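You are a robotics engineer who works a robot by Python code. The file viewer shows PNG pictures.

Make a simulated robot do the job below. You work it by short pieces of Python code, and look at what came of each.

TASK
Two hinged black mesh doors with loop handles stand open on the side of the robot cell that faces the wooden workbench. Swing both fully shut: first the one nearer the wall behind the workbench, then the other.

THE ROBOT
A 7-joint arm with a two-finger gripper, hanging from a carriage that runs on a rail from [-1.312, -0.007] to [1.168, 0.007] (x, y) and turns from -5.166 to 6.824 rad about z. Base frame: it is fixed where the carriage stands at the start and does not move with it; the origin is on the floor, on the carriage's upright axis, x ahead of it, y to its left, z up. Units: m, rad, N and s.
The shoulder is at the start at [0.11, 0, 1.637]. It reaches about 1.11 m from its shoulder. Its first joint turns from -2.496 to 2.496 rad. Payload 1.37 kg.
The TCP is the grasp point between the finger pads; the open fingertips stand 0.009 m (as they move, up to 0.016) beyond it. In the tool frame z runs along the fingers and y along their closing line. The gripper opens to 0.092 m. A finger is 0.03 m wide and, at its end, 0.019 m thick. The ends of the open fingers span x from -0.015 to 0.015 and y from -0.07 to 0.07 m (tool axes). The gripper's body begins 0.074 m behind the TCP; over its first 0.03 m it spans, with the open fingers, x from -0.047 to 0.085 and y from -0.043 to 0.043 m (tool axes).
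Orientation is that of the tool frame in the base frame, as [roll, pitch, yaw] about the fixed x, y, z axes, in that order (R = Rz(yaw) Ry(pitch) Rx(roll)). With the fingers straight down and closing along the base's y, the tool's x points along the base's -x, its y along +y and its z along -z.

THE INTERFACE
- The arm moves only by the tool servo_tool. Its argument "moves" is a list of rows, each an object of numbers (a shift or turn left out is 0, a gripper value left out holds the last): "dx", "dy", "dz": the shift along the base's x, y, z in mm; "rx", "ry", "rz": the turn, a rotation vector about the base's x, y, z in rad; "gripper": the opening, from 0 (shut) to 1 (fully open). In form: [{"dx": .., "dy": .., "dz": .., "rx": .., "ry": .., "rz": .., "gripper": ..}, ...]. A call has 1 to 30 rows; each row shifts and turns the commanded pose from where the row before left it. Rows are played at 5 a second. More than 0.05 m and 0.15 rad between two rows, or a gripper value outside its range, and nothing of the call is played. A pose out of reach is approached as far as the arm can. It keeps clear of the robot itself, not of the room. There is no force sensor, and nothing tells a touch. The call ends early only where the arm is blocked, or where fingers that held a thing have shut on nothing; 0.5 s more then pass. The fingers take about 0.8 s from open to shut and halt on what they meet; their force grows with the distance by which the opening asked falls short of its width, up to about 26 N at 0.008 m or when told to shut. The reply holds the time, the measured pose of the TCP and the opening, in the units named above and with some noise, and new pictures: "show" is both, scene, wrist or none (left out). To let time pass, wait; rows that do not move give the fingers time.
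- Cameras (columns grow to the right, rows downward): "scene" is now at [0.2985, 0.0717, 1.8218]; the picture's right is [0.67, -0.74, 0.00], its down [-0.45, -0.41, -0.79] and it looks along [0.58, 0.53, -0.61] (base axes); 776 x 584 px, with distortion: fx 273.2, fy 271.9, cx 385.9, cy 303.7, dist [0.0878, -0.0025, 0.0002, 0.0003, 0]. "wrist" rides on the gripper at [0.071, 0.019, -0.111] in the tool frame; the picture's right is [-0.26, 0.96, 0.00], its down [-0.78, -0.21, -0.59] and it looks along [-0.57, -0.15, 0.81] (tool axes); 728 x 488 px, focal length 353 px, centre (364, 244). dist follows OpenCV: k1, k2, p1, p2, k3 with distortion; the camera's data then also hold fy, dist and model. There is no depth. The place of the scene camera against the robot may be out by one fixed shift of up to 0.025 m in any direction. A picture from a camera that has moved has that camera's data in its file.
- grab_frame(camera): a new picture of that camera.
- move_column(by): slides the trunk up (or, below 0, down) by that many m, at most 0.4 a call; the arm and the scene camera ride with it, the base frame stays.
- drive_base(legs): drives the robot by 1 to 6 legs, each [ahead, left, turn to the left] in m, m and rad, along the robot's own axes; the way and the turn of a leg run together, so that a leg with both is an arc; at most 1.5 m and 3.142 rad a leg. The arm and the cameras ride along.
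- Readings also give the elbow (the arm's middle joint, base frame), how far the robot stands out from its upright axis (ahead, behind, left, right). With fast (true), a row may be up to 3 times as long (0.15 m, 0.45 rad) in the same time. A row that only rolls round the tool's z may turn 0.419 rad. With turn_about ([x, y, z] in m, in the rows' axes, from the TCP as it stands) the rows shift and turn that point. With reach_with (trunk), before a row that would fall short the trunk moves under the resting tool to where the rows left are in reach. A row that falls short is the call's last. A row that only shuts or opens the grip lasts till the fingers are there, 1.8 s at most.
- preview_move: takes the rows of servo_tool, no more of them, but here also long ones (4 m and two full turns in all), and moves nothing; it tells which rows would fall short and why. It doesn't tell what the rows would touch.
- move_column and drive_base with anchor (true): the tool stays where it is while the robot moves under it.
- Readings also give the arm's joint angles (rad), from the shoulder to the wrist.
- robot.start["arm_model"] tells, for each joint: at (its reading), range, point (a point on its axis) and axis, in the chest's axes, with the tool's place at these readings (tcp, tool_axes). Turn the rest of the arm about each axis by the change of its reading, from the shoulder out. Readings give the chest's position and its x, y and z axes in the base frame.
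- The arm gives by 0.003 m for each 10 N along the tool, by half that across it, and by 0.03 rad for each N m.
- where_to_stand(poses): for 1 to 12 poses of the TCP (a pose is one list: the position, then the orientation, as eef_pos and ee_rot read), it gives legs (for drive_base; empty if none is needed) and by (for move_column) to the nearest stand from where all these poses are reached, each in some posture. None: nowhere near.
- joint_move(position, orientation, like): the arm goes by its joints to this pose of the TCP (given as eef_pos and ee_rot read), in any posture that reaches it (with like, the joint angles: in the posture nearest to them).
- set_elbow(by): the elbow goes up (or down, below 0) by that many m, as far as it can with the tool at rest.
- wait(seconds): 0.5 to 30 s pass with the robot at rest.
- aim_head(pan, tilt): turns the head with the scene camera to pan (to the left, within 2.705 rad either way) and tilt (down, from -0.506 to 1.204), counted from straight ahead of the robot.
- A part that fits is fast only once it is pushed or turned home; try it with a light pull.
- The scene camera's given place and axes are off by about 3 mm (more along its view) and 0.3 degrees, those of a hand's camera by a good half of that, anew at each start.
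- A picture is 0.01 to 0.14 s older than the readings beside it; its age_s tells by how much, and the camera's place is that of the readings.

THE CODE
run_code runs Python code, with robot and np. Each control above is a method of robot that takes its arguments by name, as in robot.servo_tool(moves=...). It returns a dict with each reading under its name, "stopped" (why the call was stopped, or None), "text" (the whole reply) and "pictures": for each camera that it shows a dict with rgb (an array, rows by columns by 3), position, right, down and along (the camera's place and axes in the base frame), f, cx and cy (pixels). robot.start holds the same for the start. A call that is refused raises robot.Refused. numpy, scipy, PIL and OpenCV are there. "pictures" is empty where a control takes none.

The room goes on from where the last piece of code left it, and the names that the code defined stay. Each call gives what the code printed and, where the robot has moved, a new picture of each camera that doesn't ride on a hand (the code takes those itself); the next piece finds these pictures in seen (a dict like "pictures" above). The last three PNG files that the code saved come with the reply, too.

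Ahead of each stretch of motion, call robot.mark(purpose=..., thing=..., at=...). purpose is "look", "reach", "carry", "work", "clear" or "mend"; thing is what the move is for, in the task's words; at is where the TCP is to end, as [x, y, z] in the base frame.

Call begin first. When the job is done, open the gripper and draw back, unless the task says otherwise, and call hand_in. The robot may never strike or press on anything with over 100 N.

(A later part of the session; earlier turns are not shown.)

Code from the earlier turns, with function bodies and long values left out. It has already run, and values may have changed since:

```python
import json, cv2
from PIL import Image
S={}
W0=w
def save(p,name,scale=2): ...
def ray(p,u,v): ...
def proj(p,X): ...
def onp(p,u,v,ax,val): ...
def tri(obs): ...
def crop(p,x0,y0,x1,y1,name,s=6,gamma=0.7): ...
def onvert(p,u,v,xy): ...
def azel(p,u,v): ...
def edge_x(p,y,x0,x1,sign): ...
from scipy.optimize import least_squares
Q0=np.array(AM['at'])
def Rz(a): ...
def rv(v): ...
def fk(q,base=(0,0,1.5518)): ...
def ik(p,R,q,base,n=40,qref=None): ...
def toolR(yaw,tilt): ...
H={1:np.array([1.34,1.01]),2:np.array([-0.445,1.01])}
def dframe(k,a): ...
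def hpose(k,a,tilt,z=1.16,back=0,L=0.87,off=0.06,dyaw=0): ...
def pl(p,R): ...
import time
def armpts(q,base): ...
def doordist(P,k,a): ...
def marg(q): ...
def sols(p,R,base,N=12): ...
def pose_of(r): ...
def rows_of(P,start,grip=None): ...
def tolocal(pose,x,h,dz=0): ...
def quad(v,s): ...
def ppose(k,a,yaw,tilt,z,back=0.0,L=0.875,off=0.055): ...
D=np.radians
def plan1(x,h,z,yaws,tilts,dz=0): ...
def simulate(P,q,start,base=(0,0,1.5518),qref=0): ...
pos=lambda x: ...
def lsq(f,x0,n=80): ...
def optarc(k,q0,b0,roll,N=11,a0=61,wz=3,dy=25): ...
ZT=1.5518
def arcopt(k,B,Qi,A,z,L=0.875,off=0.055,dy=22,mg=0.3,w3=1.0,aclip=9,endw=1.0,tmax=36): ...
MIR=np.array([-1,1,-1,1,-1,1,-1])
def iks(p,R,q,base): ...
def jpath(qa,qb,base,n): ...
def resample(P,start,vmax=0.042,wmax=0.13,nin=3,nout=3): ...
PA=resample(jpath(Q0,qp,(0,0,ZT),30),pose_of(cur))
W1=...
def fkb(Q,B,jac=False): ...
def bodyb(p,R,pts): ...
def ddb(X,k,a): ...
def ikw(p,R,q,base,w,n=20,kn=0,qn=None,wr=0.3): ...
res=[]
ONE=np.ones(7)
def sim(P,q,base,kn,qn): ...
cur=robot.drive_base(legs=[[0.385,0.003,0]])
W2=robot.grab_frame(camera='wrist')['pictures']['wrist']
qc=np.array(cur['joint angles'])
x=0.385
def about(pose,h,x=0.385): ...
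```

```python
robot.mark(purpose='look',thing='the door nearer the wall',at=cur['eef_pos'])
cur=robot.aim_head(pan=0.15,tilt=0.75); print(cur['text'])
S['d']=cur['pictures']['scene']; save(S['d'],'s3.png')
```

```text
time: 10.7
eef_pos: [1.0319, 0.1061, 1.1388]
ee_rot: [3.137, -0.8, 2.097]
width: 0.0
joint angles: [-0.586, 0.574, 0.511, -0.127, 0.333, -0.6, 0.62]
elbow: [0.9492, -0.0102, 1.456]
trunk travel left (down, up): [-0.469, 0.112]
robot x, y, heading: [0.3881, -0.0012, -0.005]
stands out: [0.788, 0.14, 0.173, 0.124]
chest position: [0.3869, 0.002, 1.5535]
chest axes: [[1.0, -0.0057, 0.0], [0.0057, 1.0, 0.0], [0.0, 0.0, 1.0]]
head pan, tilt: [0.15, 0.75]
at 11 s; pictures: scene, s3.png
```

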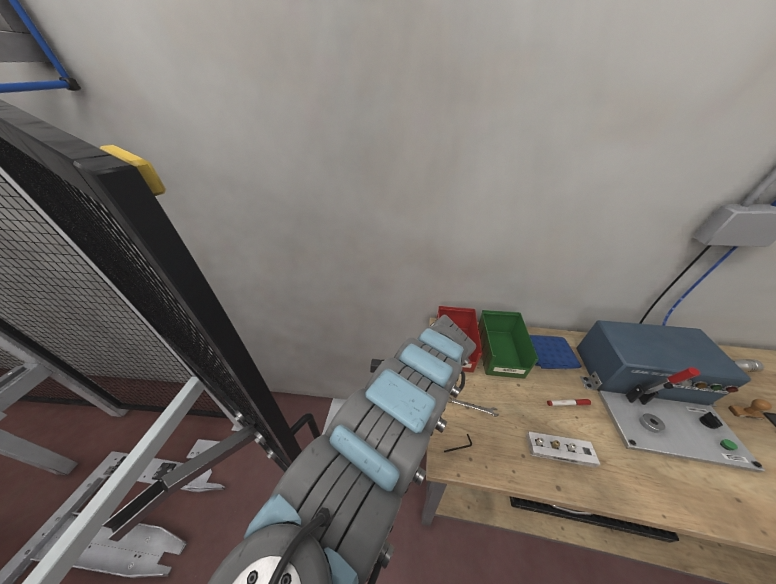

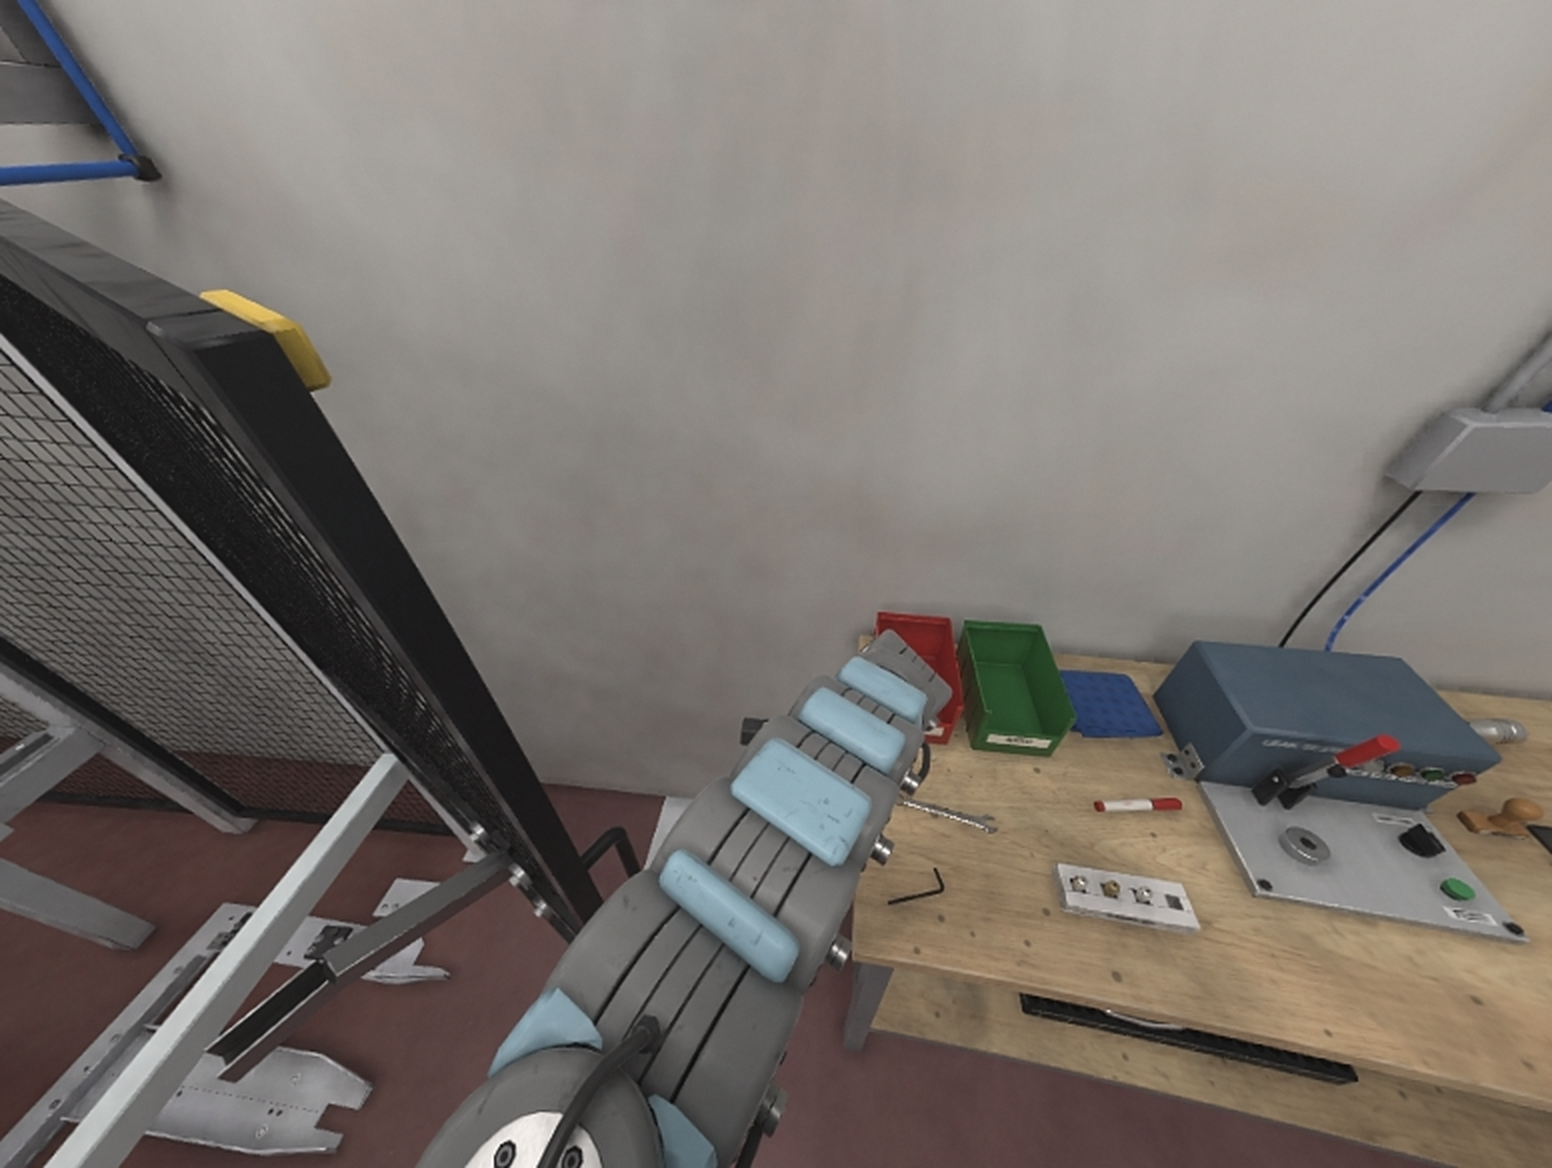

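```python
IM=dict(S); IM.update(W0=W0,W1=W1,W2=W2)
def sheet(items,name,hw=16,s=8,cols=6,gamma=0.55,marks=None):
    tiles=[]
    for it in items:
        k,u,v=it[:3]; p=IM[k]; ui,vi=int(round(u)),int(round(v))
        a=np.pad(p['rgb'],((hw+30,hw+30),(hw+30,hw+30),(0,0)))[vi+30:vi+30+2*hw+1,ui+30:ui+30+2*hw+1]
        a=(255*(a/255.)**gamma).astype(np.uint8); a=cv2.resize(a,None,fx=s,fy=s,interpolation=cv2.INTER_CUBIC)
        c=(int((u-ui+hw+.5)*s),int((v-vi+hw+.5)*s)); cv2.circle(a,c,2,(0,255,0),-1)
        for d in (-10,-5,5,10):
            cv2.circle(a,(c[0]+d*s,c[1]),1,(0,255,255),-1); cv2.circle(a,(c[0],c[1]+d*s),1,(0,255,255),-1)
        cv2.putText(a,f"{it[3] if len(it)>3 else ''} {k} {u:.1f},{v:.1f}",(3,14),0,0.45,(0,255,0),1)
        tiles.append(np.pad(a,((1,1),(1,1),(0,0))))
    while len(tiles)%cols: tiles.append(0*tiles[0])
    Image.fromarray(np.vstack([np.hstack(tiles[i:i+cols]) for i in range(0,len(tiles),cols)])).save(name)
OB={
'wl_out':[('b',328,506.3),('W2',113,91.5)],
'wl_in':[('b',326.8,545),('W1',193.5,138.8),('W2',123,119.5)],
'd1to':[('a',561,141),('d',137,167)],
'd1ti':[('a',549.5,142.5),('d',95,174)],
'd1bi':[('W0',267,218),('W1',563,264.3),('a',453,461.5)],
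'd2to':[('b',350.5,271),('c',145.5,204.5)],
'd2ti':[('b',379.5,271),('c',163,206.5)],
'd2bi':[('W1',185.5,146),('W2',65.5,111.5)],
'd2bo':[('W1',178.5,148.5),('W2',60.5,114)],
'h1top':[('a',500,340),('d',307.5,416.5)],
'h1low':[('a',487.5,377),('W2',301,39)],
'h2top':[('b',347,527.5),('c',229,417)],
'h2low':[('b',352.5,569.5),('c',246,457)],
'bolt1':[('a',438,355),('W0',324.5,373),('d',256.5,439)],
'bolt2':[('a',435.3,374),('W0',329.3,322.3),('d',268.5,455.5)],
'hg2top':[('b',408,165),('c',329,161)],
'foot1':[('a',385,374.5),('W2',591.5,66.5),('W0',706,166)],
'pl1':[('b',564,567),('c',478,506),('W1',458.5,50)],
'pl2':[('b',415.5,464.5),('c',368,431.5),('W1',276,20)],
'pl3':[('a',328.5,431.5),('W0',497,48),('W1',553,69),('c',550,564),('d',169,576)],
'pl4':[('a',366.3,403),('W0',489,139),('W1',618,94),('d',224,486)],
'sill2':[('b',402.5,388.5),('c',351.5,361)],
'sill1':[('a',382,315.5),('d',194,376.5)],
'benchleg':[('a',527,552),('W0',237,197),('d',428,526)],
}
items=[o+(n,) for n in OB for o in OB[n]]
sheet(items[:24],'c1.png');sheet(items[24:48],'c2.png');sheet(items[48:],'c3.png')
```

```text
at 11 s; pictures: c1.png, c2.png, c3.png
```

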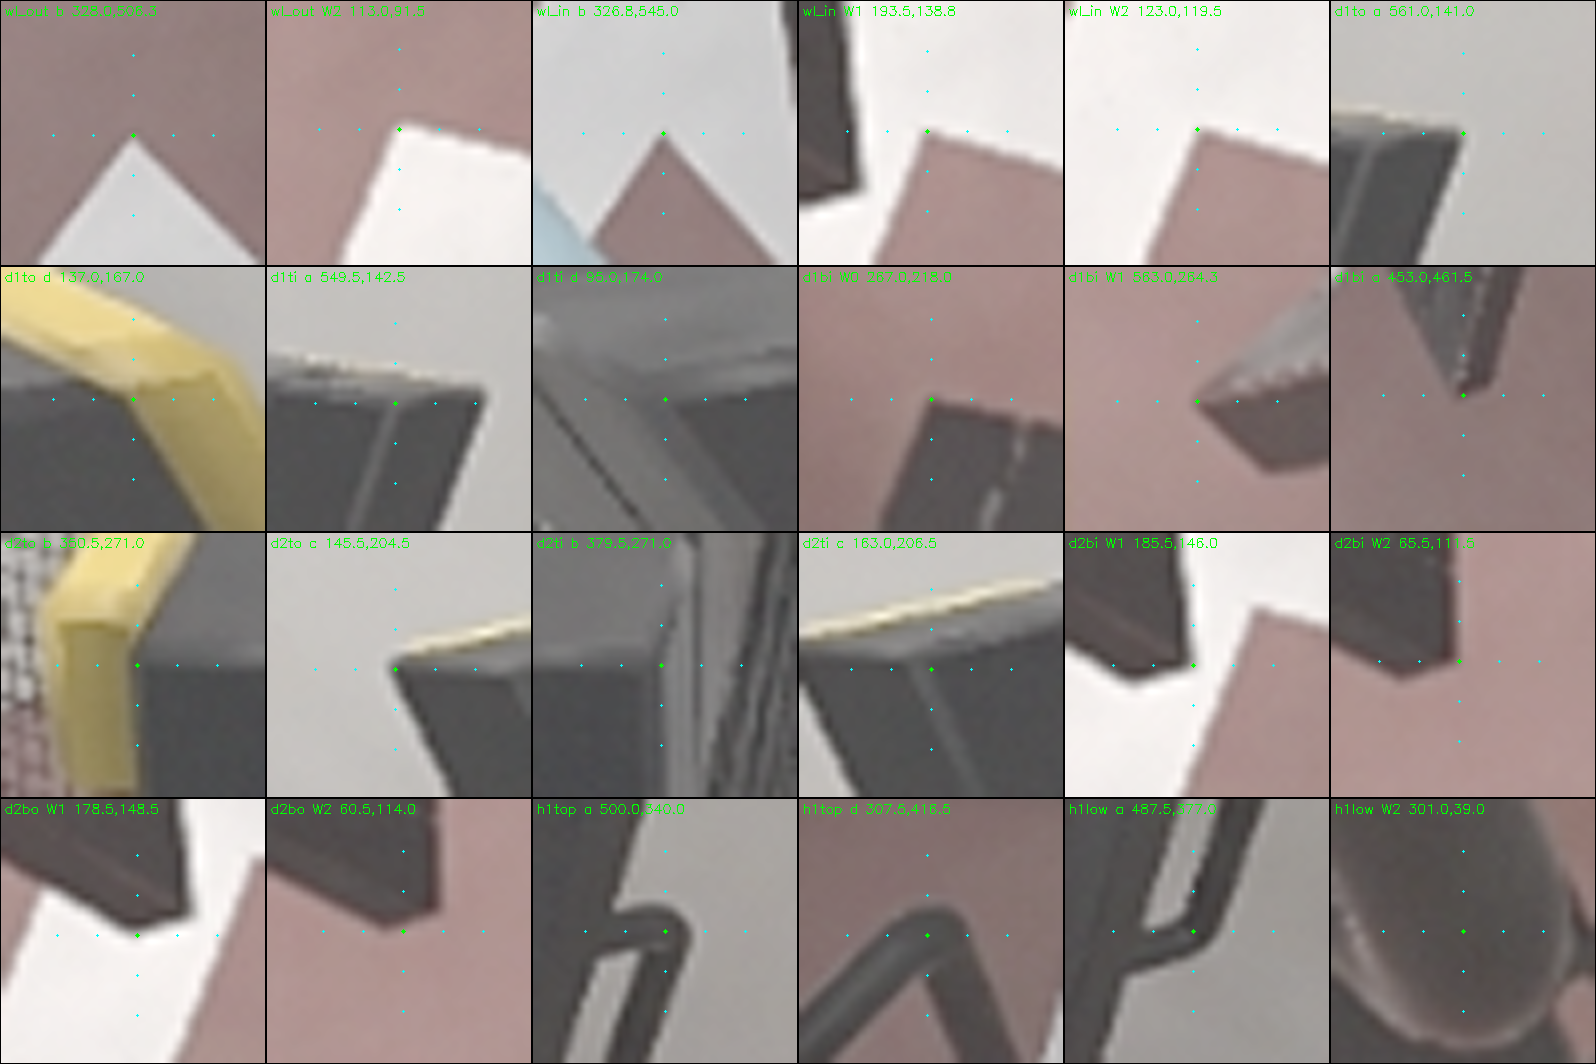

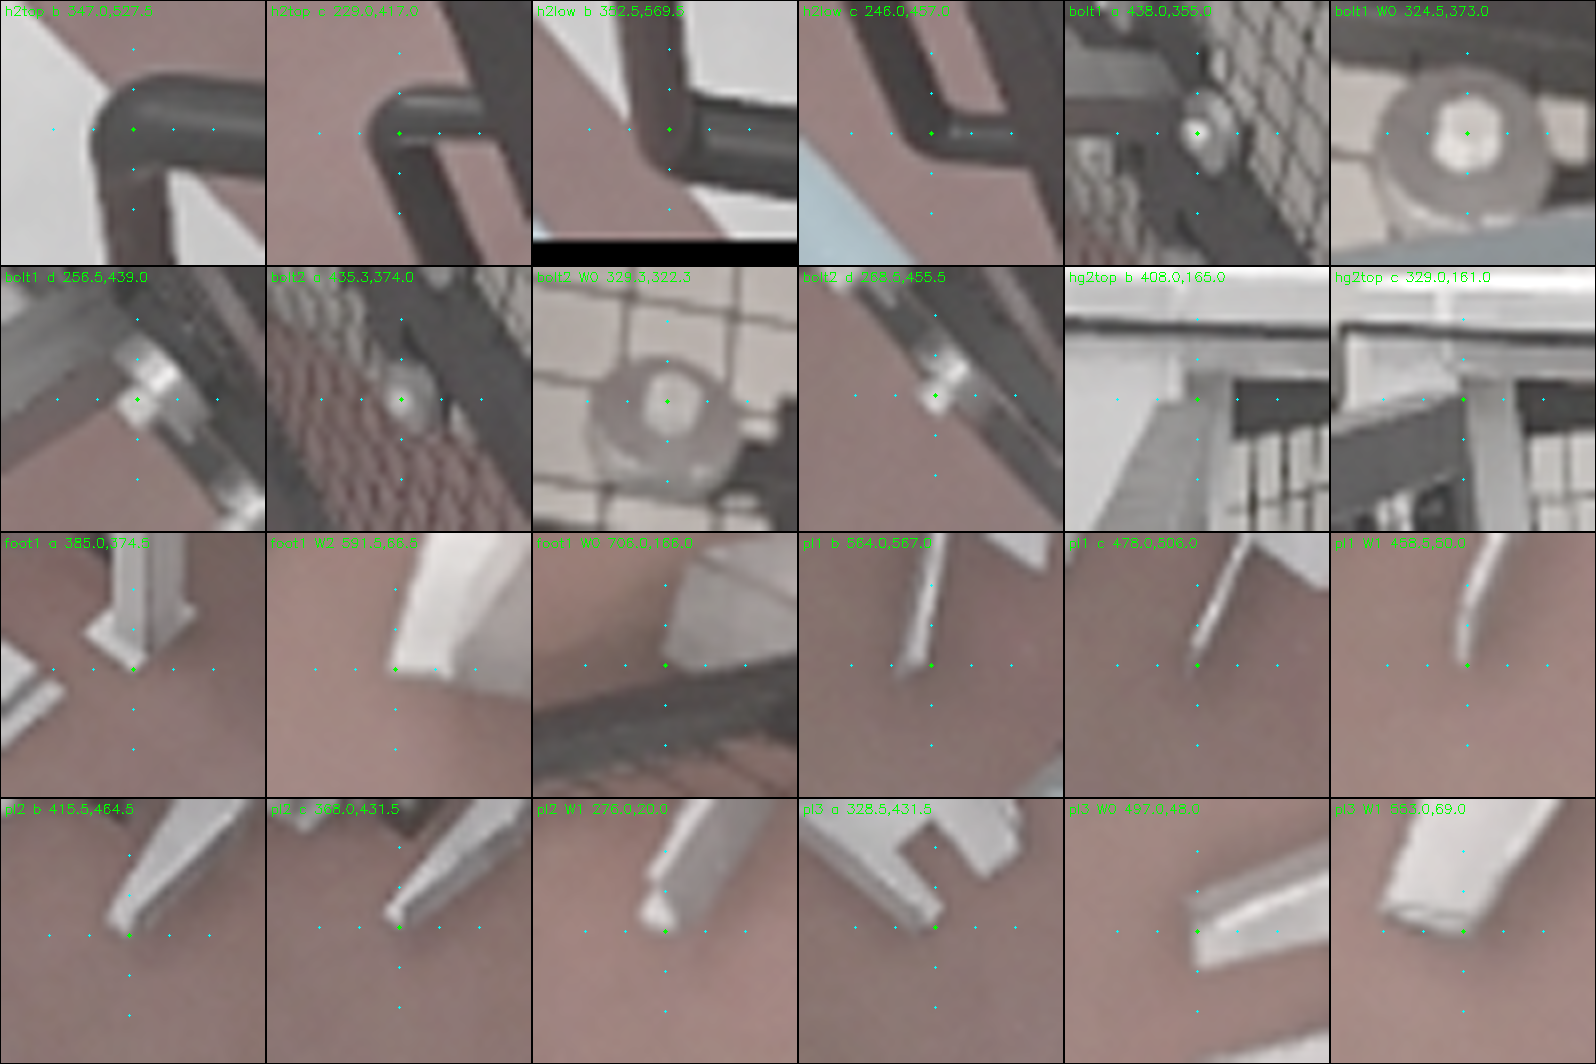

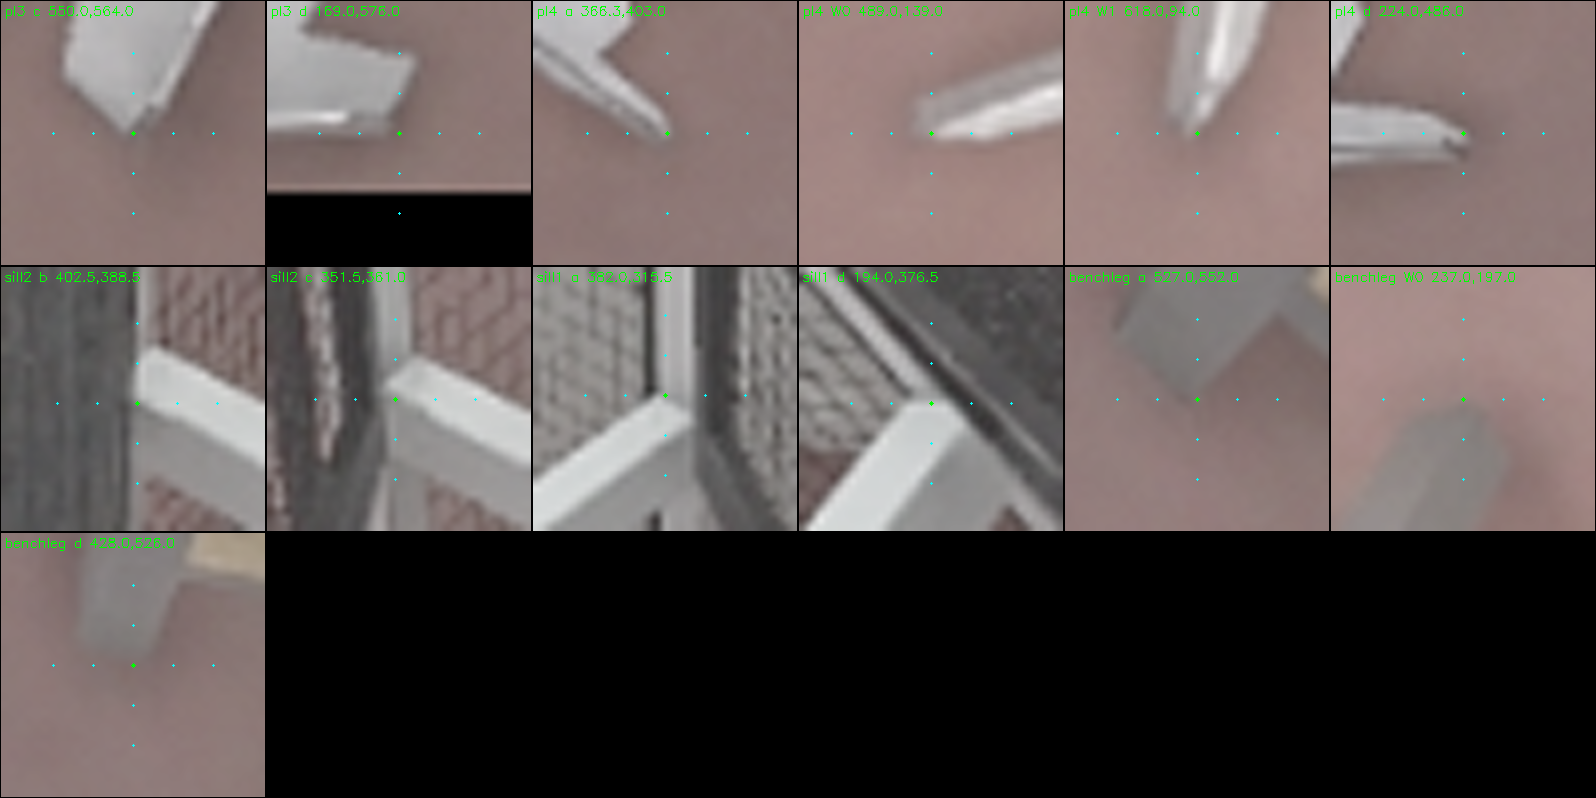

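```python
HEAD={k:0.0 for k in S}
PR=dict( # value, prior sigma
 srx=(0,.006),sry=(0,.006),srz=(0,.006),sx=(0,.012),sy=(0,.012),sz=(0,.012),scx=(0,.003),scy=(0,.003),scz=(0,.005),
 wrx=(0,.003),wry=(0,.003),wrz=(0,.003),wx=(0,.002),wy=(0,.002),wz=(0,.003),
 x1=(1.33,1),y1=(1.02,1),a1=(1.07,1),x2=(-.44,1),y2=(1.02,1),a2=(1.04,1),W=(.9,1),dW=(0,.01),T=(.024,1),zb=(.56,1),zt=(1.74,1),
 hs=(.02,1),dhs=(0,.003),ho=(.045,1),hl=(1.07,1),ht=(1.235,1),
 wy1=(.45,1),wy2=(.35,1),sl=(0,1),wx1=(-.35,1),wx2=(-.25,1),yc=(1.03,1),sw=(.05,1),sz0=(.55,1),sz1=(.6,1),xw=(1.63,1),px1=(1.33,1),px2=(-.42,1))
FREE={'bolt1':OB['bolt1'],'bolt2':OB['bolt2'],'foot1':OB['foot1'],'pl4':OB['pl4'],'pl2':[('b',414.3,462.6),('c',367.4,429.6),('W1',275,18)],
 'pl3':[('a',334.5,425.3),('W0',496.5,70),('W1',553,68.5),('c',549.5,563.5),('d',186,543)],'pl1':[('b',562,566.5),('c',477.8,505.3),('W1',458,49.3)]}
FREE['pl3']=[o for o in FREE['pl3'] if o[0] in('W1','c')]
for n in FREE:
    X=tri([(IM[k],u,v) for k,u,v in FREE[n]])[0]
    for j in range(3): PR[n+'_%d'%j]=(X[j],1)
def addim(k):
    for j in range(3): PR[k+'_r%d'%j]=(0,.0012 if k[0]=='W' else .0006); PR[k+'_t%d'%j]=(0,.0007)
for k in IM: addim(k)
def cam(k,V):
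    p=dict(IM[k]); R=np.stack([p['right'],p['down'],p['along']],1); o=np.array(p['position'],float)
    if k[0]=='W': o=o+R@[V['wx'],V['wy'],V['wz']]; R=R@rv([V['wrx'],V['wry'],V['wrz']])
    else: o=o+Rz(HEAD[k])@[V['sx'],V['sy'],V['sz']]+R@[V['scx'],V['scy'],V['scz']]; R=R@rv([V['srx'],V['sry'],V['srz']])
    R=R@rv([V.get(k+'_r%d'%j,0) for j in range(3)]); o=o+[V.get(k+'_t%d'%j,0) for j in range(3)]
    p.update(position=o,right=R[:,0],down=R[:,1],along=R[:,2]); return p
def dp(V,k,s,t,z,a=None):
    u,n=dframe(k,V['a%d'%k] if a is None else a); W_=V['W']+(V['dW'] if k==2 else 0)
    return np.r_[np.array([V['x%d'%k],V['y%d'%k]])+s*W_*u+t*V['T']*n,z]
def hp(V,k,z,a=None):
    u,n=dframe(k,V['a%d'%k] if a is None else a); return dp(V,k,1,1,z,a)+np.r_[-(V['hs']+(V['dhs'] if k==2 else 0))*u+V['ho']*n,0]
def rm(V,x,y,z): return Rz(V['sl'])@[x,y,z]
PTS=[(lambda V:rm(V,V['wx1'],V['wy1'],0),[('b',328,506.3),('W2',112.7,90.7)],.5),(lambda V:rm(V,V['wx2'],V['wy2'],0),OB['wl_in'],.5),
 (lambda V:dp(V,1,1,1,V['zt']),[('a',561.3,140.5),('d',136.5,165.5)],1),(lambda V:dp(V,1,1,0,V['zt']),[('a',549.5,142),('d',93,172.5)],1),(lambda V:dp(V,1,1,0,V['zb']),OB['d1bi'],.7),
 (lambda V:dp(V,1,1,1,V['zb']),[('W1',571.3,273.3),('a',456.3,460.3)],.7),
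 (lambda V:dp(V,2,1,1,V['zt']),[('b',349.5,270),('c',144.5,203.5)],1),(lambda V:dp(V,2,1,0,V['zt']),[('b',379.5,270),('c',161,205.5)],1),
 (lambda V:dp(V,2,1,0,V['zb']),OB['d2bi'],.7),(lambda V:dp(V,2,1,1,V['zb']),OB['d2bo'],.7),
 (lambda V:hp(V,1,V['ht']),[('a',501.3,339),('d',308.3,414.8)],1),(lambda V:hp(V,1,V['hl']),[('a',487.8,377.3)],1),(lambda V:hp(V,1,V['hl']+.004),[('W2',301.5,40)],2),
 (lambda V:hp(V,2,V['ht']),[('b',345.6,526),('c',227,414.6)],1),(lambda V:hp(V,2,V['hl']),[('b',352,570),('c',245.8,458)],1),
 (lambda V:dp(V,2,0,0,V['zt']),[('b',408.5,165),('c',329,160.3)],.8),(lambda V:dp(V,2,0,1,V['zt']),[('b',403,165)],.8),(lambda V:dp(V,1,0,0,V['zt']),[('a',384,112)],.8),
 (lambda V:rm(V,V['px1'],V['yc']+V['sw'],V['sz1']),[('a',381.6,315.3),('d',191,376)],.8),(lambda V:rm(V,V['px1'],V['yc'],V['sz1']),[('a',385.5,318.3),('d',198.5,377.6)],.8),
 (lambda V:rm(V,V['px2'],V['yc']+V['sw'],V['sz1']),[('b',404,381.3),('c',353.7,355.4)],.8),(lambda V:rm(V,V['px2'],V['yc'],V['sz1']),[('c',350,359)],.8)]
for n in FREE: PTS.append((lambda V,n=n:np.array([V[n+'_%d'%j] for j in range(3)]),FREE[n],.8))
LN={'d1ov':lambda V:(dp(V,1,1,1,V['zb']),dp(V,1,1,1,V['zt'])),'d1iv':lambda V:(dp(V,1,1,0,V['zb']),dp(V,1,1,0,V['zt'])),
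 'd1ib':lambda V:(dp(V,1,1,0,V['zb']),dp(V,1,0,0,V['zb'])),'d1ob':lambda V:(dp(V,1,1,1,V['zb']),dp(V,1,0,1,V['zb'])),
 'd2ov':lambda V:(dp(V,2,1,1,V['zb']),dp(V,2,1,1,V['zt'])),'d2ib':lambda V:(dp(V,2,1,0,V['zb']),dp(V,2,0,0,V['zb'])),
 'd1ot':lambda V:(dp(V,1,1,1,V['zt']),dp(V,1,0,1,V['zt'])),'d2ot':lambda V:(dp(V,2,1,1,V['zt']),dp(V,2,0,1,V['zt'])),
 'w1':lambda V:(rm(V,-.3,V['wy1'],0),rm(V,1.6,V['wy1'],0)),'w2':lambda V:(rm(V,-.3,V['wy2'],0),rm(V,1.6,V['wy2'],0)),
 'sfb':lambda V:(rm(V,-.4,V['yc'],V['sz0']),rm(V,1.3,V['yc'],V['sz0'])),'sft':lambda V:(rm(V,-.4,V['yc'],V['sz1']),rm(V,1.3,V['yc'],V['sz1'])),
 'sbt':lambda V:(rm(V,-.4,V['yc']+V['sw'],V['sz1']),rm(V,1.3,V['yc']+V['sw'],V['sz1']))}
LO=[]
def resid(V):
    C={k:cam(k,V) for k in IM}; r=[[(V[n]-PR[n][0])/PR[n][1] for n in PR]]
    for f,obs,sg in PTS:
        X=f(V)
        for k,u,v in obs: r.append((proj(C[k],X)[0]-[u,v])/sg)
    for n,k,N_,sg in LO:
        a,b=LN[n](V); c=C[k]; nn=np.cross(a-c['position'],b-c['position']); nn=np.array([nn@c['right'],nn@c['down'],nn@c['along']])
        r.append((N_@nn)/np.hypot(nn[0],nn[1])*c['f']/sg)
    return np.concatenate(r)
def fit(V):
    ns=list(PR); o=least_squares(lambda x:resid(dict(zip(ns,x))),[V.get(n,PR[n][0]) for n in ns],loss='soft_l1',x_scale=0.01,max_nfev=25)
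    sd=np.sqrt(np.diag(np.linalg.inv(o.jac.T@o.jac))); return dict(zip(ns,o.x)),dict(zip(ns,sd)),o.cost
def show(V,SD): print('  '.join(f"{n}={V[n]:.4f}({SD[n]*1000:.1f})" for n in PR if '_' not in n))
t=time.time(); V,SD,c=fit({}); show(V,SD); print(c,time.time()-t)
from scipy.ndimage import map_coordinates
def norm_pts(p,uv):
    K=np.array([[p['f'],0,p['cx']],[0,p.get('fy',p['f']),p['cy']],[0,0,1]])
    n=cv2.undistortPointsIter(np.array(uv,float)[:,None],K,np.array(p.get('dist',np.zeros(5)),float),None,None,(3,100,1e-9))[:,0]; return np.c_[n,np.ones(len(n))]
EP={}
def meas(n,k,s0,s1,V,N=14,w=3,thr=6):
    c=cam(k,V);a,b=LN[n](V);g=IM[k]['rgb'].astype(float).mean(2);out=[];offs=[]
    for s in np.linspace(s0,s1,N):
        p0,p1=proj(c,[a+(b-a)*s,a+(b-a)*(s+.002)]); t_=(p1-p0)/np.linalg.norm(p1-p0); nn=np.array([-t_[1],t_[0]])
        if not(6<p0[0]<g.shape[1]-6 and 6<p0[1]<g.shape[0]-6): continue
        d=np.arange(-w-1.5,w+1.6,.25); P_=p0+d[:,None,None]*nn+np.arange(-2,3)[None,:,None]*t_
        pr=map_coordinates(g,[P_[...,1],P_[...,0]],order=1).mean(1); gr=pr[4:]-pr[:-4]; dd=d[2:-2]; i=np.argmax(np.abs(gr[4:-4]))+4
        if abs(gr[i])<thr: continue
        ww=np.clip(gr[i-4:i+5]*np.sign(gr[i]),0,None)**2; o=(ww*dd[i-4:i+5]).sum()/ww.sum(); out.append(p0+o*nn); offs.append(o)
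    if len(out)>=3:
        offs=np.array(offs); keep=np.abs(offs-np.median(offs))<1.2; out=np.array(out)[keep]
        if len(out)>=3: LO.append((n,k,norm_pts(IM[k],out),0.45*np.sqrt(len(out)/2))); EP.setdefault(k,[]).extend(out); print(n,k,len(out),offs[keep].mean().round(2),end=' | ')
V['sz0']=V['sz1']-0.05
for a in [('d1ov','a',.03,.97),('d1ov','d',.6,.93),('d1ov','W1',.02,.3),('d1iv','W2',.08,.42),('d1iv','W0',.01,.1),('d1ib','W0',.02,.6),('d1ib','a',.03,.65),('d1ib','W1',.02,.4),('d1ob','W2',.15,.8),
 ('d2ov','b',.6,.95),('d2ov','c',.6,.97),('d2ov','W1',.02,.3),('d2ov','W2',.01,.12),('d2ib','W1',.02,.5),('d2ib','W2',.02,.5),('d2ib','c',.05,.8),('d1ot','a',.15,.7),('d2ot','b',.15,.9),('d2ot','c',.12,.35),
 ('w1','a',.35,.8),('w2','a',.4,.8),('w1','W0',.4,.75),('w2','W0',.4,.75),('w1','W1',.05,.7),('w2','W1',.08,.4),('w1','W2',.02,.95),('w2','W2',.08,.95),('w1','c',.08,.3),('w2','c',.1,.25),
 ('sfb','b',.05,.6),('sft','b',.05,.6),('sbt','b',.05,.6),('sfb','c',.05,.9),('sft','c',.05,.9),('sbt','c',.05,.9),('sfb','a',.7,.98),('sft','a',.7,.98),('sbt','a',.7,.98),('sfb','a',.1,.35),('sft','a',.1,.35),('sbt','a',.1,.35),
 ('sfb','d',.6,.98),('sft','d',.6,.98),('sbt','d',.6,.98),('sfb','W0',.55,.7),('sft','W0',.55,.7),('sbt','W0',.55,.8)]: meas(*a,V)
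V,SD,c=fit(V); print(); show(V,SD); print(c,time.time()-t)
print(hp(V,1,1.1),hp(V,2,1.1),hp(V,1,1.1,0),hp(V,2,1.1,0))
```

```text
srx=0.0040(1.2)  sry=-0.0027(2.1)  srz=0.0075(1.8)  sx=-0.0040(3.3)  sy=-0.0063(2.8)  sz=0.0096(5.7)  scx=-0.0003(1.8)  scy=-0.0004(2.8)  scz=0.0000(2.8)  wrx=0.0028(2.1)  wry=0.0006(1.7)  wrz=-0.0016(2.4)  wx=-0.0006(2.0)  wy=0.0010(1.9)  wz=0.0016(3.0)  x1=1.3209(14.1)  y1=1.0108(13.0)  a1=1.0545(7.8)  x2=-0.4289(10.2)  y2=1.0155(12.5)  a2=1.0392(4.2)  W=0.8967(17.5)  dW=-0.0006(9.8)  T=0.0230(0.7)  zb=0.5663(3.2)  zt=1.7524(4.4)  hs=0.0138(1.9)  dhs=0.0001(1.9)  ho=0.0445(1.4)  hl=1.0844(3.6)  ht=1.2608(4.3)  wy1=0.5270(3.8)  wy2=0.4092(3.5)  sl=0.0059(3.9)  wx1=-0.5974(5.9)  wx2=-0.4792(5.2)  yc=1.0299(11.3)  sw=0.0382(4.1)  sz0=0.5500(1000.0)  sz1=0.6135(13.7)  xw=1.6300(1000.0)  px1=1.3514(11.0)  px2=-0.4373(10.7)
326.33488737314985 6.385434627532959
d1ov a 14 -0.03 | d1ov d 14 -0.26 | d1ov W1 13 0.38 | d1iv W2 8 0.12 | d1iv W0 14 0.15 | d1ib W0 14 0.08 | d1ib a 14 -0.26 | d1ib W1 13 -0.21 | d1ob W2 11 -1.16 | d2ov b 13 -0.73 | d2ov c 14 -0.13 | d2ov W1 13 -0.5 | d2ov W2 11 -0.3 | d2ib W1 12 -0.38 | d2ib W2 10 -0.48 | d2ib c 12 0.37 | d1ot a 10 0.34 | d2ot b 12 0.36 | d2ot c 13 -0.52 | w1 a 14 0.02 | w2 a 13 -0.39 | w1 W0 13 0.34 | w2 W0 14 0.07 | w1 W1 14 -0.37 | w2 W1 10 -0.34 | w1 W2 12 -0.77 | w2 W2 10 -0.93 | w1 c 14 0.5 | w2 c 10 -0.15 | sfb b 7 3.59 | sft b 14 1.77 | sbt b 14 -0.11 | sfb c 8 3.31 | sft c 14 1.55 | sbt c 14 -0.15 | sfb a 12 2.72 | sft a 14 0.65 | sbt a 14 -0.37 | sft a 13 1.3 | sbt a 13 -0.83 | sft d 12 1.43 | sbt d 12 -0.16 | sft W0 9 2.15 | sbt W0 11 -3.29 | 
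srx=0.0038(0.8)  sry=-0.0048(1.5)  srz=0.0055(1.1)  sx=-0.0036(2.4)  sy=-0.0065(2.2)  sz=0.0118(5.2)  scx=0.0009(1.2)  scy=-0.0005(2.7)  scz=0.0001(2.5)  wrx=0.0019(1.4)  wry=0.0007(1.2)  wrz=-0.0015(1.7)  wx=0.0007(1.9)  wy=0.0006(1.6)  wz=0.0021(2.7)  x1=1.3179(5.7)  y1=1.0098(8.7)  a1=1.0576(2.4)  x2=-0.4259(6.5)  y2=1.0108(8.8)  a2=1.0390(2.4)  W=0.8934(10.0)  dW=-0.0022(9.0)  T=0.0232(0.5)  zb=0.5653(2.1)  zt=1.7545(3.8)  hs=0.0136(1.1)  dhs=0.0008(1.5)  ho=0.0445(1.0)  hl=1.0836(3.2)  ht=1.2612(3.8)  wy1=0.5263(2.2)  wy2=0.4096(2.2)  sl=0.0079(1.7)  wx1=-0.5940(4.5)  wx2=-0.4761(4.1)  yc=1.0323(5.1)  sw=0.0487(0.9)  sz0=0.5316(7.9)  sz1=0.6012(7.6)  xw=1.6300(1000.0)  px1=1.3596(6.2)  px2=-0.4450(6.3)
257.30164482409447 17.16887617111206
[0.945  0.2102 1.1   ] [-0.0397  0.2209  1.1   ] [0.4382 0.9422 1.1   ] [0.4508 0.9432 1.1   ]
at 11 s; pictures: none, as the robot has not moved
```

```python
def report(V,th=1.5):
    for i,(f,obs,sg) in enumerate(PTS):
        for k,u,v in obs:
            e=proj(cam(k,V),f(V))[0]-[u,v]
            if np.abs(e).max()>th: print(i,k,u,v,e.round(1))
    for n,k,N_,sg in LO:
        a,b=LN[n](V); c=cam(k,V); nn=np.cross(a-c['position'],b-c['position']); nn=np.array([nn@c['right'],nn@c['down'],nn@c['along']])
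        e=(N_@nn)/np.hypot(nn[0],nn[1])*c['f']
        if np.abs(e).mean()>0.6: print(n,k,e.mean().round(2))
report(V)
FREE['foot1'].pop(); LO[:]=[o for o in LO if not(o[0]=='sbt' and o[1]=='W0')]
V,SD,c=fit(V); show(V,SD); print(c); report(V)
def geom(V,gap=0.007):
    out={}
    xc=(V['px1']+V['px2'])/2
    for k,s in ((1,1),(2,-1)):
        h0=hp(V,k,0)[:2]; h1=rm(V,xc+s*(gap/2+V['hs']),V['yc']-V['T']-V['ho']-0.001,0)[:2]
        th=-s*V['a%d'%k]+V['sl']; R2=Rz(th)[:2,:2]; piv=np.linalg.solve(np.eye(2)-R2,h1-R2@h0)
        u,n=dframe(k,V['a%d'%k]); out[k]=dict(piv=piv,h0=h0,h1=h1,L=(h0-piv)@u,off=(h0-piv)@n,a0=V['a%d'%k],a1=s*V['sl'],rel=((piv-dp(V,k,0,0,0)[:2])@u,(piv-dp(V,k,0,0,0)[:2])@n))
    return out
GE=geom(V); print(GE)
```

```text
7 b 379.5 270 [-1.8  0.4]
9 W2 60.5 114 [-2.3 -0. ]
19 d 198.5 377.6 [ 1.8 -0.4]
24 a 385 374.5 [-14.1   2.5]
24 W2 591.5 66.5 [ 1.6 -0.5]
24 W0 706 166 [-165.6   -0.3]
28 b 562 566.5 [-2.2  0.4]
srx=0.0039(0.8)  sry=-0.0041(1.5)  srz=0.0060(1.1)  sx=-0.0032(2.4)  sy=-0.0066(2.1)  sz=0.0118(5.0)  scx=0.0006(1.1)  scy=-0.0005(2.7)  scz=0.0003(2.5)  wrx=0.0014(1.4)  wry=0.0008(1.2)  wrz=-0.0007(1.6)  wx=0.0005(1.8)  wy=0.0006(1.6)  wz=0.0013(2.5)  x1=1.3185(5.7)  y1=1.0086(8.7)  a1=1.0569(2.4)  x2=-0.4247(6.5)  y2=1.0111(8.8)  a2=1.0399(2.4)  W=0.8928(9.9)  dW=-0.0019(8.9)  T=0.0231(0.5)  zb=0.5662(2.0)  zt=1.7546(3.6)  hs=0.0136(1.1)  dhs=0.0006(1.5)  ho=0.0444(1.0)  hl=1.0845(3.0)  ht=1.2618(3.7)  wy1=0.5266(2.1)  wy2=0.4098(2.2)  sl=0.0071(1.7)  wx1=-0.5945(4.4)  wx2=-0.4765(4.0)  yc=1.0322(5.0)  sw=0.0471(1.3)  sz0=0.5321(7.8)  sz1=0.6027(7.6)  xw=1.6300(1000.0)  px1=1.3592(6.0)  px2=-0.4440(6.2)
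28.21157956612471
7 b 379.5 270 [-1.8  0.4]
9 W2 60.5 114 [-2.3 -0. ]
19 d 198.5 377.6 [ 1.6 -0.4]
28 b 562 566.5 [-2.1  0.4]
{1: {'piv': array([1.3603, 1.0005]), 'h0': array([0.9452, 0.2098]), 'h1': array([0.4679, 0.967 ]), 'L': np.float64(0.892585989113868), 'off': np.float64(0.02714542521354536), 'a0': np.float64(1.0569316995996796), 'a1': np.float64(0.007059111173352381), 'rel': (np.float64(-0.013448261524582703), np.float64(0.04040149752375309))}, 2: {'piv': array([-0.4487,  1.0034]), 'h0': array([-0.0391,  0.221 ]), 'h1': array([0.4337, 0.9668]), 'L': np.float64(0.8821110390575916), 'off': np.float64(0.04290480895100927), 'a0': np.float64(1.039936277923573), 'a1': np.float64(-0.007059111173352381), 'rel': (np.float64(-0.0055565591242544374), np.float64(0.02464211378628907))}}
at 11 s; pictures: none, as the robot has not moved
```

```python
def setgeo(GE):
    for k in (1,2): H[k]=GE[k]['piv']
setgeo(GE)
RAD=np.array([.09]*3+[.078]*7+[.075]*4+[.065,.06,.035])
def ddb(X,k,a):
    s=-1 if k==1 else 1; a=np.asarray(a)[...,None]; g=GE[k]
    dx=X[...,0]-H[k][0];dy=X[...,1]-H[k][1]
    U=dx*s*np.cos(a)-dy*np.sin(a); N=-dx*s*np.sin(a)-dy*np.cos(a)
    return np.sqrt(np.maximum(np.maximum(-U,U-g['L']-0.014),0)**2+np.maximum(np.abs(N-(g['off']-0.056))-0.012,0)**2+1e-8)-RAD
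def standoff(tilt): return 0.008+0.0135*np.cos(tilt)+0.0125*abs(np.sin(tilt))+0.002
def cpose(k,a,yaw,tilt,z,back=0):
    u,n=dframe(k,a); g=GE[k]; R=toolR(yaw,tilt)
    c=H[k]+g['L']*u+g['off']*n
    return np.r_[c-(standoff(tilt)+back)*np.array([np.cos(yaw),np.sin(yaw)]),z],R
from scipy.interpolate import PchipInterpolator as PC, CubicSpline
qc=np.array(cur['joint angles']); pre=pose_of(cur); x=0.386
def evalplan(h,dz,yk,tk,z=1.118,x=0.386,prev=True,verbose=False,kn=0.5):
    B=(x,D(h),ZT+dz); A=np.linspace(63,0,19); kn_=[0,10,20,32,45,55,63]
    P=[cpose(1,D(a),D(CubicSpline(kn_,yk[::-1])(a)),D(CubicSpline(kn_,tk[::-1])(a)),z) for a in A]
    loc=lambda p_,s:about((p_[0]-np.array([x-0.386,0,dz])*s,p_[1]),D(h)*s)
    PT_=[loc(pre,s) for s in np.linspace(0,1,5)[1:]]
    tx=robot.preview_move(moves=rows_of(PT_+[loc(p_,1) for p_ in P],pre))['text'][:90] if prev else ''
    q1,e1=sim(resample(PT_,pre),qc,(0.386,0,ZT),kn,Q0)
    q2,e2=sim(resample(P[:1],pre),q1[-1],B,kn,Q0)
    qs,es=sim(P,q2[-1],B,kn,Q0)
    c=ddb(bodyb(*fkb(qs,B)),1,np.minimum(D(A),GE[1]['a0']))[:,:15].min(1)
    c0=min(ddb(bodyb(*fkb(q,(x,D(h)*s,ZT))),1,GE[1]['a0']).min() for q,s in zip(q1,np.linspace(0,1,len(q1))))
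    print(h,dz,x,'cl',round(c0,3),c.min().round(3),'@',A[c.argmin()],'err',max(e1.max(),e2.max()).round(3),es.max().round(3),'j3',qs[:,2].max().round(2),'j4',qs[:,3].min().round(2),qs[-1].round(2),tx)
    if verbose: print(np.c_[A,qs,c].round(2))
for yk,tk in [([128,140,150,146,134,122,105],[40,28,12,-3,-5,-3,3]),([135,146,150,146,134,122,105],[32,20,7,-3,-5,-3,3]),([130,140,146,144,134,122,102],[25,14,4,-3,-4,-3,0])]:
    print(yk,tk)
    for h,dz in [(35,0),(45,0),(55,0),(35,.07),(45,.07)]:
        evalplan(h,dz,yk,tk)
```

```text
[128, 140, 150, 146, 134, 122, 105] [40, 28, 12, -3, -5, -3, 3]
35 0 0.386 cl 0.097 0.046 @ 56.0 err 0.0 0.026 j3 0.53 j4 -0.3 [-0.81  0.35 -0.02  0.    2.51 -0.18  0.54] would fall short: row 23 (row 23: the arm can't take that pose from this posture; short by
45 0 0.386 cl 0.1 0.048 @ 56.0 err 0.0 0.005 j3 0.52 j4 -0.3 [-0.64  0.36 -0.01 -0.02  2.43 -0.21  0.58] would fall short: row 23 (row 23: the arm can't take that pose from this posture; short by
55 0 0.386 cl 0.098 0.055 @ 56.0 err 0.0 0.0 j3 0.53 j4 -0.3 [-0.73  0.38  0.17 -0.06  2.46 -0.26  0.65] every row is in reach
35 0.07 0.386 cl 0.104 0.056 @ 56.0 err 0.0 0.067 j3 0.42 j4 -0.25 [-0.86  0.35  0.   -0.03  2.72 -0.23  0.34] would fall short: row 21, 22, 23 (row 21: the arm can't take that pose from this posture; 
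45 0.07 0.386 cl 0.102 0.061 @ 56.0 err 0.0 0.054 j3 0.35 j4 -0.25 [-0.69  0.38  0.02 -0.1   2.74 -0.28  0.29] would fall short: row 22, 23 (row 22: the arm can't take that pose from this posture; shor
[135, 146, 150, 146, 134, 122, 105] [32, 20, 7, -3, -5, -3, 3]
35 0 0.386 cl 0.097 0.086 @ 52.5 err 0.002 0.026 j3 0.5 j4 -0.3 [-0.81  0.35 -0.02  0.    2.51 -0.18  0.54] would fall short: row 23 (row 23: the arm can't take that pose from this posture; short by
45 0 0.386 cl 0.1 0.094 @ 49.0 err 0.02 0.02 j3 0.52 j4 -0.3 [-0.64  0.36 -0.01 -0.02  2.43 -0.21  0.58] would fall short: row 5, 6, 7, 23 (row 5: joint 6 at its end (1 is at the shoulder); short
55 0 0.386 cl 0.098 0.116 @ 59.5 err 0.049 0.049 j3 0.53 j4 -0.3 [-0.73  0.38  0.17 -0.06  2.46 -0.26  0.65] would fall short: row 5, 6, 7, 8 (row 5: joint 6 at its end (1 is at the shoulder); short 
35 0.07 0.386 cl 0.104 0.108 @ 56.0 err 0.033 0.067 j3 0.33 j4 -0.25 [-0.86  0.35  0.   -0.04  2.72 -0.23  0.34] would fall short: row 5, 6, 7, 21, 22, 23 (row 5: joint 6 at its end (1 is at the shoulder
45 0.07 0.386 cl 0.102 0.096 @ 56.0 err 0.053 0.076 j3 0.34 j4 -0.25 [-0.7   0.39  0.02 -0.1   2.74 -0.28  0.29] would fall short: row 5, 6, 7, 8, 22, 23 (row 5: the arm can't take that pose from this po
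[130, 140, 146, 144, 134, 122, 102] [25, 14, 4, -3, -4, -3, 0]
35 0 0.386 cl 0.097 0.102 @ 49.0 err 0.022 0.025 j3 0.54 j4 -0.3 [-0.85  0.35 -0.01  0.    2.68 -0.19  0.39] would fall short: row 5, 6, 23 (row 5: joint 6 at its end (1 is at the shoulder); short by
45 0 0.386 cl 0.1 0.116 @ 42.0 err 0.034 0.034 j3 0.54 j4 -0.3 [-0.67  0.35 -0.   -0.02  2.63 -0.22  0.43] would fall short: row 5, 6, 7, 23 (row 5: joint 6 at its end (1 is at the shoulder); short
55 0 0.386 cl 0.098 0.112 @ 59.5 err 0.048 0.055 j3 0.55 j4 -0.3 [-0.69  0.36  0.13 -0.04  2.61 -0.25  0.53] would fall short: row 5, 6, 7, 8 (row 5: joint 6 at its end (1 is at the shoulder); short 
35 0.07 0.386 cl 0.104 0.134 @ 59.5 err 0.046 0.067 j3 0.34 j4 -0.26 [-0.87  0.33  0.   -0.03  2.82 -0.24  0.25] would fall short: row 5, 6, 7, 8, 21, 22, 23 (row 5: joint 6 at its end (1 is at the shoul
45 0.07 0.386 cl 0.102 0.132 @ 59.5 err 0.058 0.068 j3 0.36 j4 -0.26 [-0.7   0.37  0.01 -0.1   2.83 -0.29  0.22] would fall short: row 5, 6, 7, 8, 9, 22, 23 (row 5: joint 6 at its end (1 is at the should
at 11 s; pictures: scene
```

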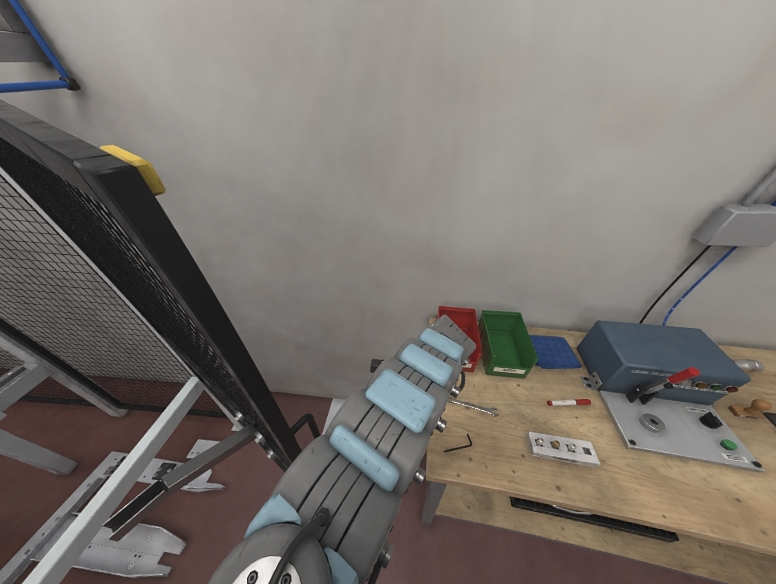

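```python
for yk,tk in [([125,138,148,146,134,120,98],[40,25,8,-3,-5,-1,12]),([123,136,148,146,134,120,98],[37,20,5,-4,-5,-1,12])]:
    for h in (55,60): evalplan(h,0,yk,tk,verbose=(h==55))
for h in (55,60):
  for yaw,tilt in [(98,3),(98,12),(92,12),(92,20),(98,20),(90,28)]:
    out=[]
    for a in (0,-1,-2,-3):
        q,e=sim([cpose(1,D(a),D(yaw),D(tilt),1.118)]*4,np.array([-0.73,0.38,0.17,-0.06,2.46,-0.26,0.65]),(0.386,D(h),ZT),0.5,Q0); out.append(e[-1].round(3))
        if a==0: qq=q[-1]
    print(h,yaw,tilt,qq.round(2),np.array(out))
```

```text
55 0 0.386 cl 0.098 0.065 @ 56.0 err 0.0 0.0 j3 0.53 j4 -0.3 [-1.03  0.44  0.33 -0.14  2.49 -0.23  0.61] every row is in reach
[[63.    0.62  0.49  0.35 -0.04  0.57 -0.68  0.65  0.08]
 [59.5   0.56  0.51  0.37 -0.09  0.5  -0.68  0.52  0.07]
 [56.    0.53  0.52  0.37 -0.13  0.46 -0.68  0.43  0.06]
 [52.5   0.5   0.52  0.35 -0.17  0.46 -0.68  0.38  0.07]
 [49.    0.45  0.52  0.34 -0.19  0.49 -0.68  0.34  0.08]
 [45.5   0.37  0.51  0.34 -0.21  0.53 -0.68  0.31  0.1 ]
 [42.    0.25  0.5   0.37 -0.23  0.59 -0.68  0.29  0.11]
 [38.5   0.09  0.5   0.41 -0.24  0.67 -0.68  0.28  0.13]
 [35.   -0.07  0.49  0.46 -0.25  0.77 -0.68  0.28  0.14]
 [31.5  -0.25  0.48  0.51 -0.25  0.9  -0.68  0.29  0.14]
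 [28.   -0.38  0.48  0.53 -0.27  1.03 -0.66  0.3   0.14]
 [24.5  -0.45  0.48  0.52 -0.28  1.17 -0.64  0.29  0.14]
 [21.   -0.54  0.48  0.51 -0.3   1.34 -0.61  0.29  0.14]
 [17.5  -0.64  0.48  0.5  -0.3   1.52 -0.59  0.31  0.14]
 [14.   -0.74  0.48  0.48 -0.29  1.72 -0.56  0.35  0.14]
 [10.5  -0.76  0.49  0.42 -0.29  1.92 -0.51  0.34  0.14]
 [ 7.   -0.88  0.49  0.42 -0.26  2.12 -0.46  0.42  0.15]
 [ 3.5  -0.95  0.48  0.38 -0.23  2.32 -0.37  0.47  0.15]
 [ 0.   -1.03  0.44  0.33 -0.14  2.49 -0.23  0.61  0.15]]
60 0 0.386 cl 0.098 0.071 @ 56.0 err 0.0 0.0 j3 0.54 j4 -0.3 [-0.95  0.45  0.35 -0.15  2.47 -0.24  0.61] every row is in reach
55 0 0.386 cl 0.098 0.085 @ 59.5 err 0.0 0.0 j3 0.53 j4 -0.3 [-1.03  0.44  0.33 -0.14  2.49 -0.23  0.61] every row is in reach
[[63.    0.68  0.49  0.32 -0.05  0.61 -0.68  0.67  0.09]
 [59.5   0.68  0.5   0.31 -0.1   0.57 -0.68  0.55  0.09]
 [56.    0.69  0.51  0.27 -0.14  0.55 -0.68  0.46  0.09]
 [52.5   0.68  0.51  0.24 -0.18  0.55 -0.68  0.41  0.1 ]
 [49.    0.62  0.51  0.23 -0.2   0.57 -0.68  0.36  0.1 ]
 [45.5   0.51  0.51  0.24 -0.22  0.6  -0.68  0.33  0.12]
 [42.    0.36  0.5   0.29 -0.23  0.64 -0.68  0.3   0.13]
 [38.5   0.17  0.49  0.36 -0.24  0.7  -0.68  0.28  0.14]
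 [35.   -0.02  0.48  0.42 -0.25  0.79 -0.68  0.28  0.14]
 [31.5  -0.22  0.48  0.49 -0.26  0.91 -0.68  0.29  0.14]
 [28.   -0.37  0.47  0.53 -0.27  1.05 -0.67  0.3   0.14]
 [24.5  -0.45  0.48  0.52 -0.28  1.18 -0.64  0.29  0.14]
 [21.   -0.54  0.48  0.51 -0.3   1.34 -0.61  0.29  0.14]
 [17.5  -0.65  0.48  0.5  -0.3   1.52 -0.59  0.31  0.14]
 [14.   -0.74  0.48  0.48 -0.29  1.72 -0.56  0.35  0.14]
 [10.5  -0.76  0.49  0.42 -0.29  1.92 -0.51  0.35  0.14]
 [ 7.   -0.88  0.49  0.42 -0.26  2.12 -0.46  0.42  0.15]
 [ 3.5  -0.95  0.48  0.38 -0.23  2.33 -0.37  0.47  0.15]
 [ 0.   -1.03  0.44  0.33 -0.14  2.49 -0.23  0.61  0.15]]
60 0 0.386 cl 0.098 0.092 @ 59.5 err 0.0 0.0 j3 0.53 j4 -0.3 [-0.95  0.45  0.35 -0.15  2.47 -0.24  0.6 ] every row is in reach
55 98 3 [-0.54  0.3   0.02  0.08  2.44 -0.13  0.67] [0.    0.    0.018 0.041]
55 98 12 [-0.88  0.29  0.23  0.11  1.86 -0.1   1.52] [0.    0.    0.    0.025]
55 92 12 [-1.    0.28  0.27  0.1   1.99 -0.05  1.47] [0.    0.    0.    0.014]
55 92 20 [-1.26  0.35  0.42  0.    1.87 -0.09  1.58] [0.    0.    0.    0.001]
55 98 20 [-1.17  0.35  0.4   0.01  1.82 -0.14  1.58] [0.    0.    0.    0.003]
55 90 28 [-1.25  0.44  0.43 -0.08  1.63 -0.09  1.59] [0. 0. 0. 0.]
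60 98 3 [-0.31  0.29 -0.06  0.1   2.31 -0.12  0.7 ] [0.    0.    0.014 0.037]
60 98 12 [-0.89  0.29  0.29  0.09  2.   -0.11  1.44] [0.    0.    0.    0.016]
60 92 12 [-0.96  0.28  0.3   0.1   2.03 -0.05  1.48] [0.    0.    0.    0.002]
60 92 20 [-1.2   0.34  0.44  0.    1.88 -0.1   1.59] [0. 0. 0. 0.]
60 98 20 [-1.12  0.35  0.43  0.    1.87 -0.15  1.53] [0. 0. 0. 0.]
60 90 28 [-1.19  0.43  0.45 -0.08  1.62 -0.1   1.6 ] [0. 0. 0. 0.]
at 11 s; pictures: scene
```

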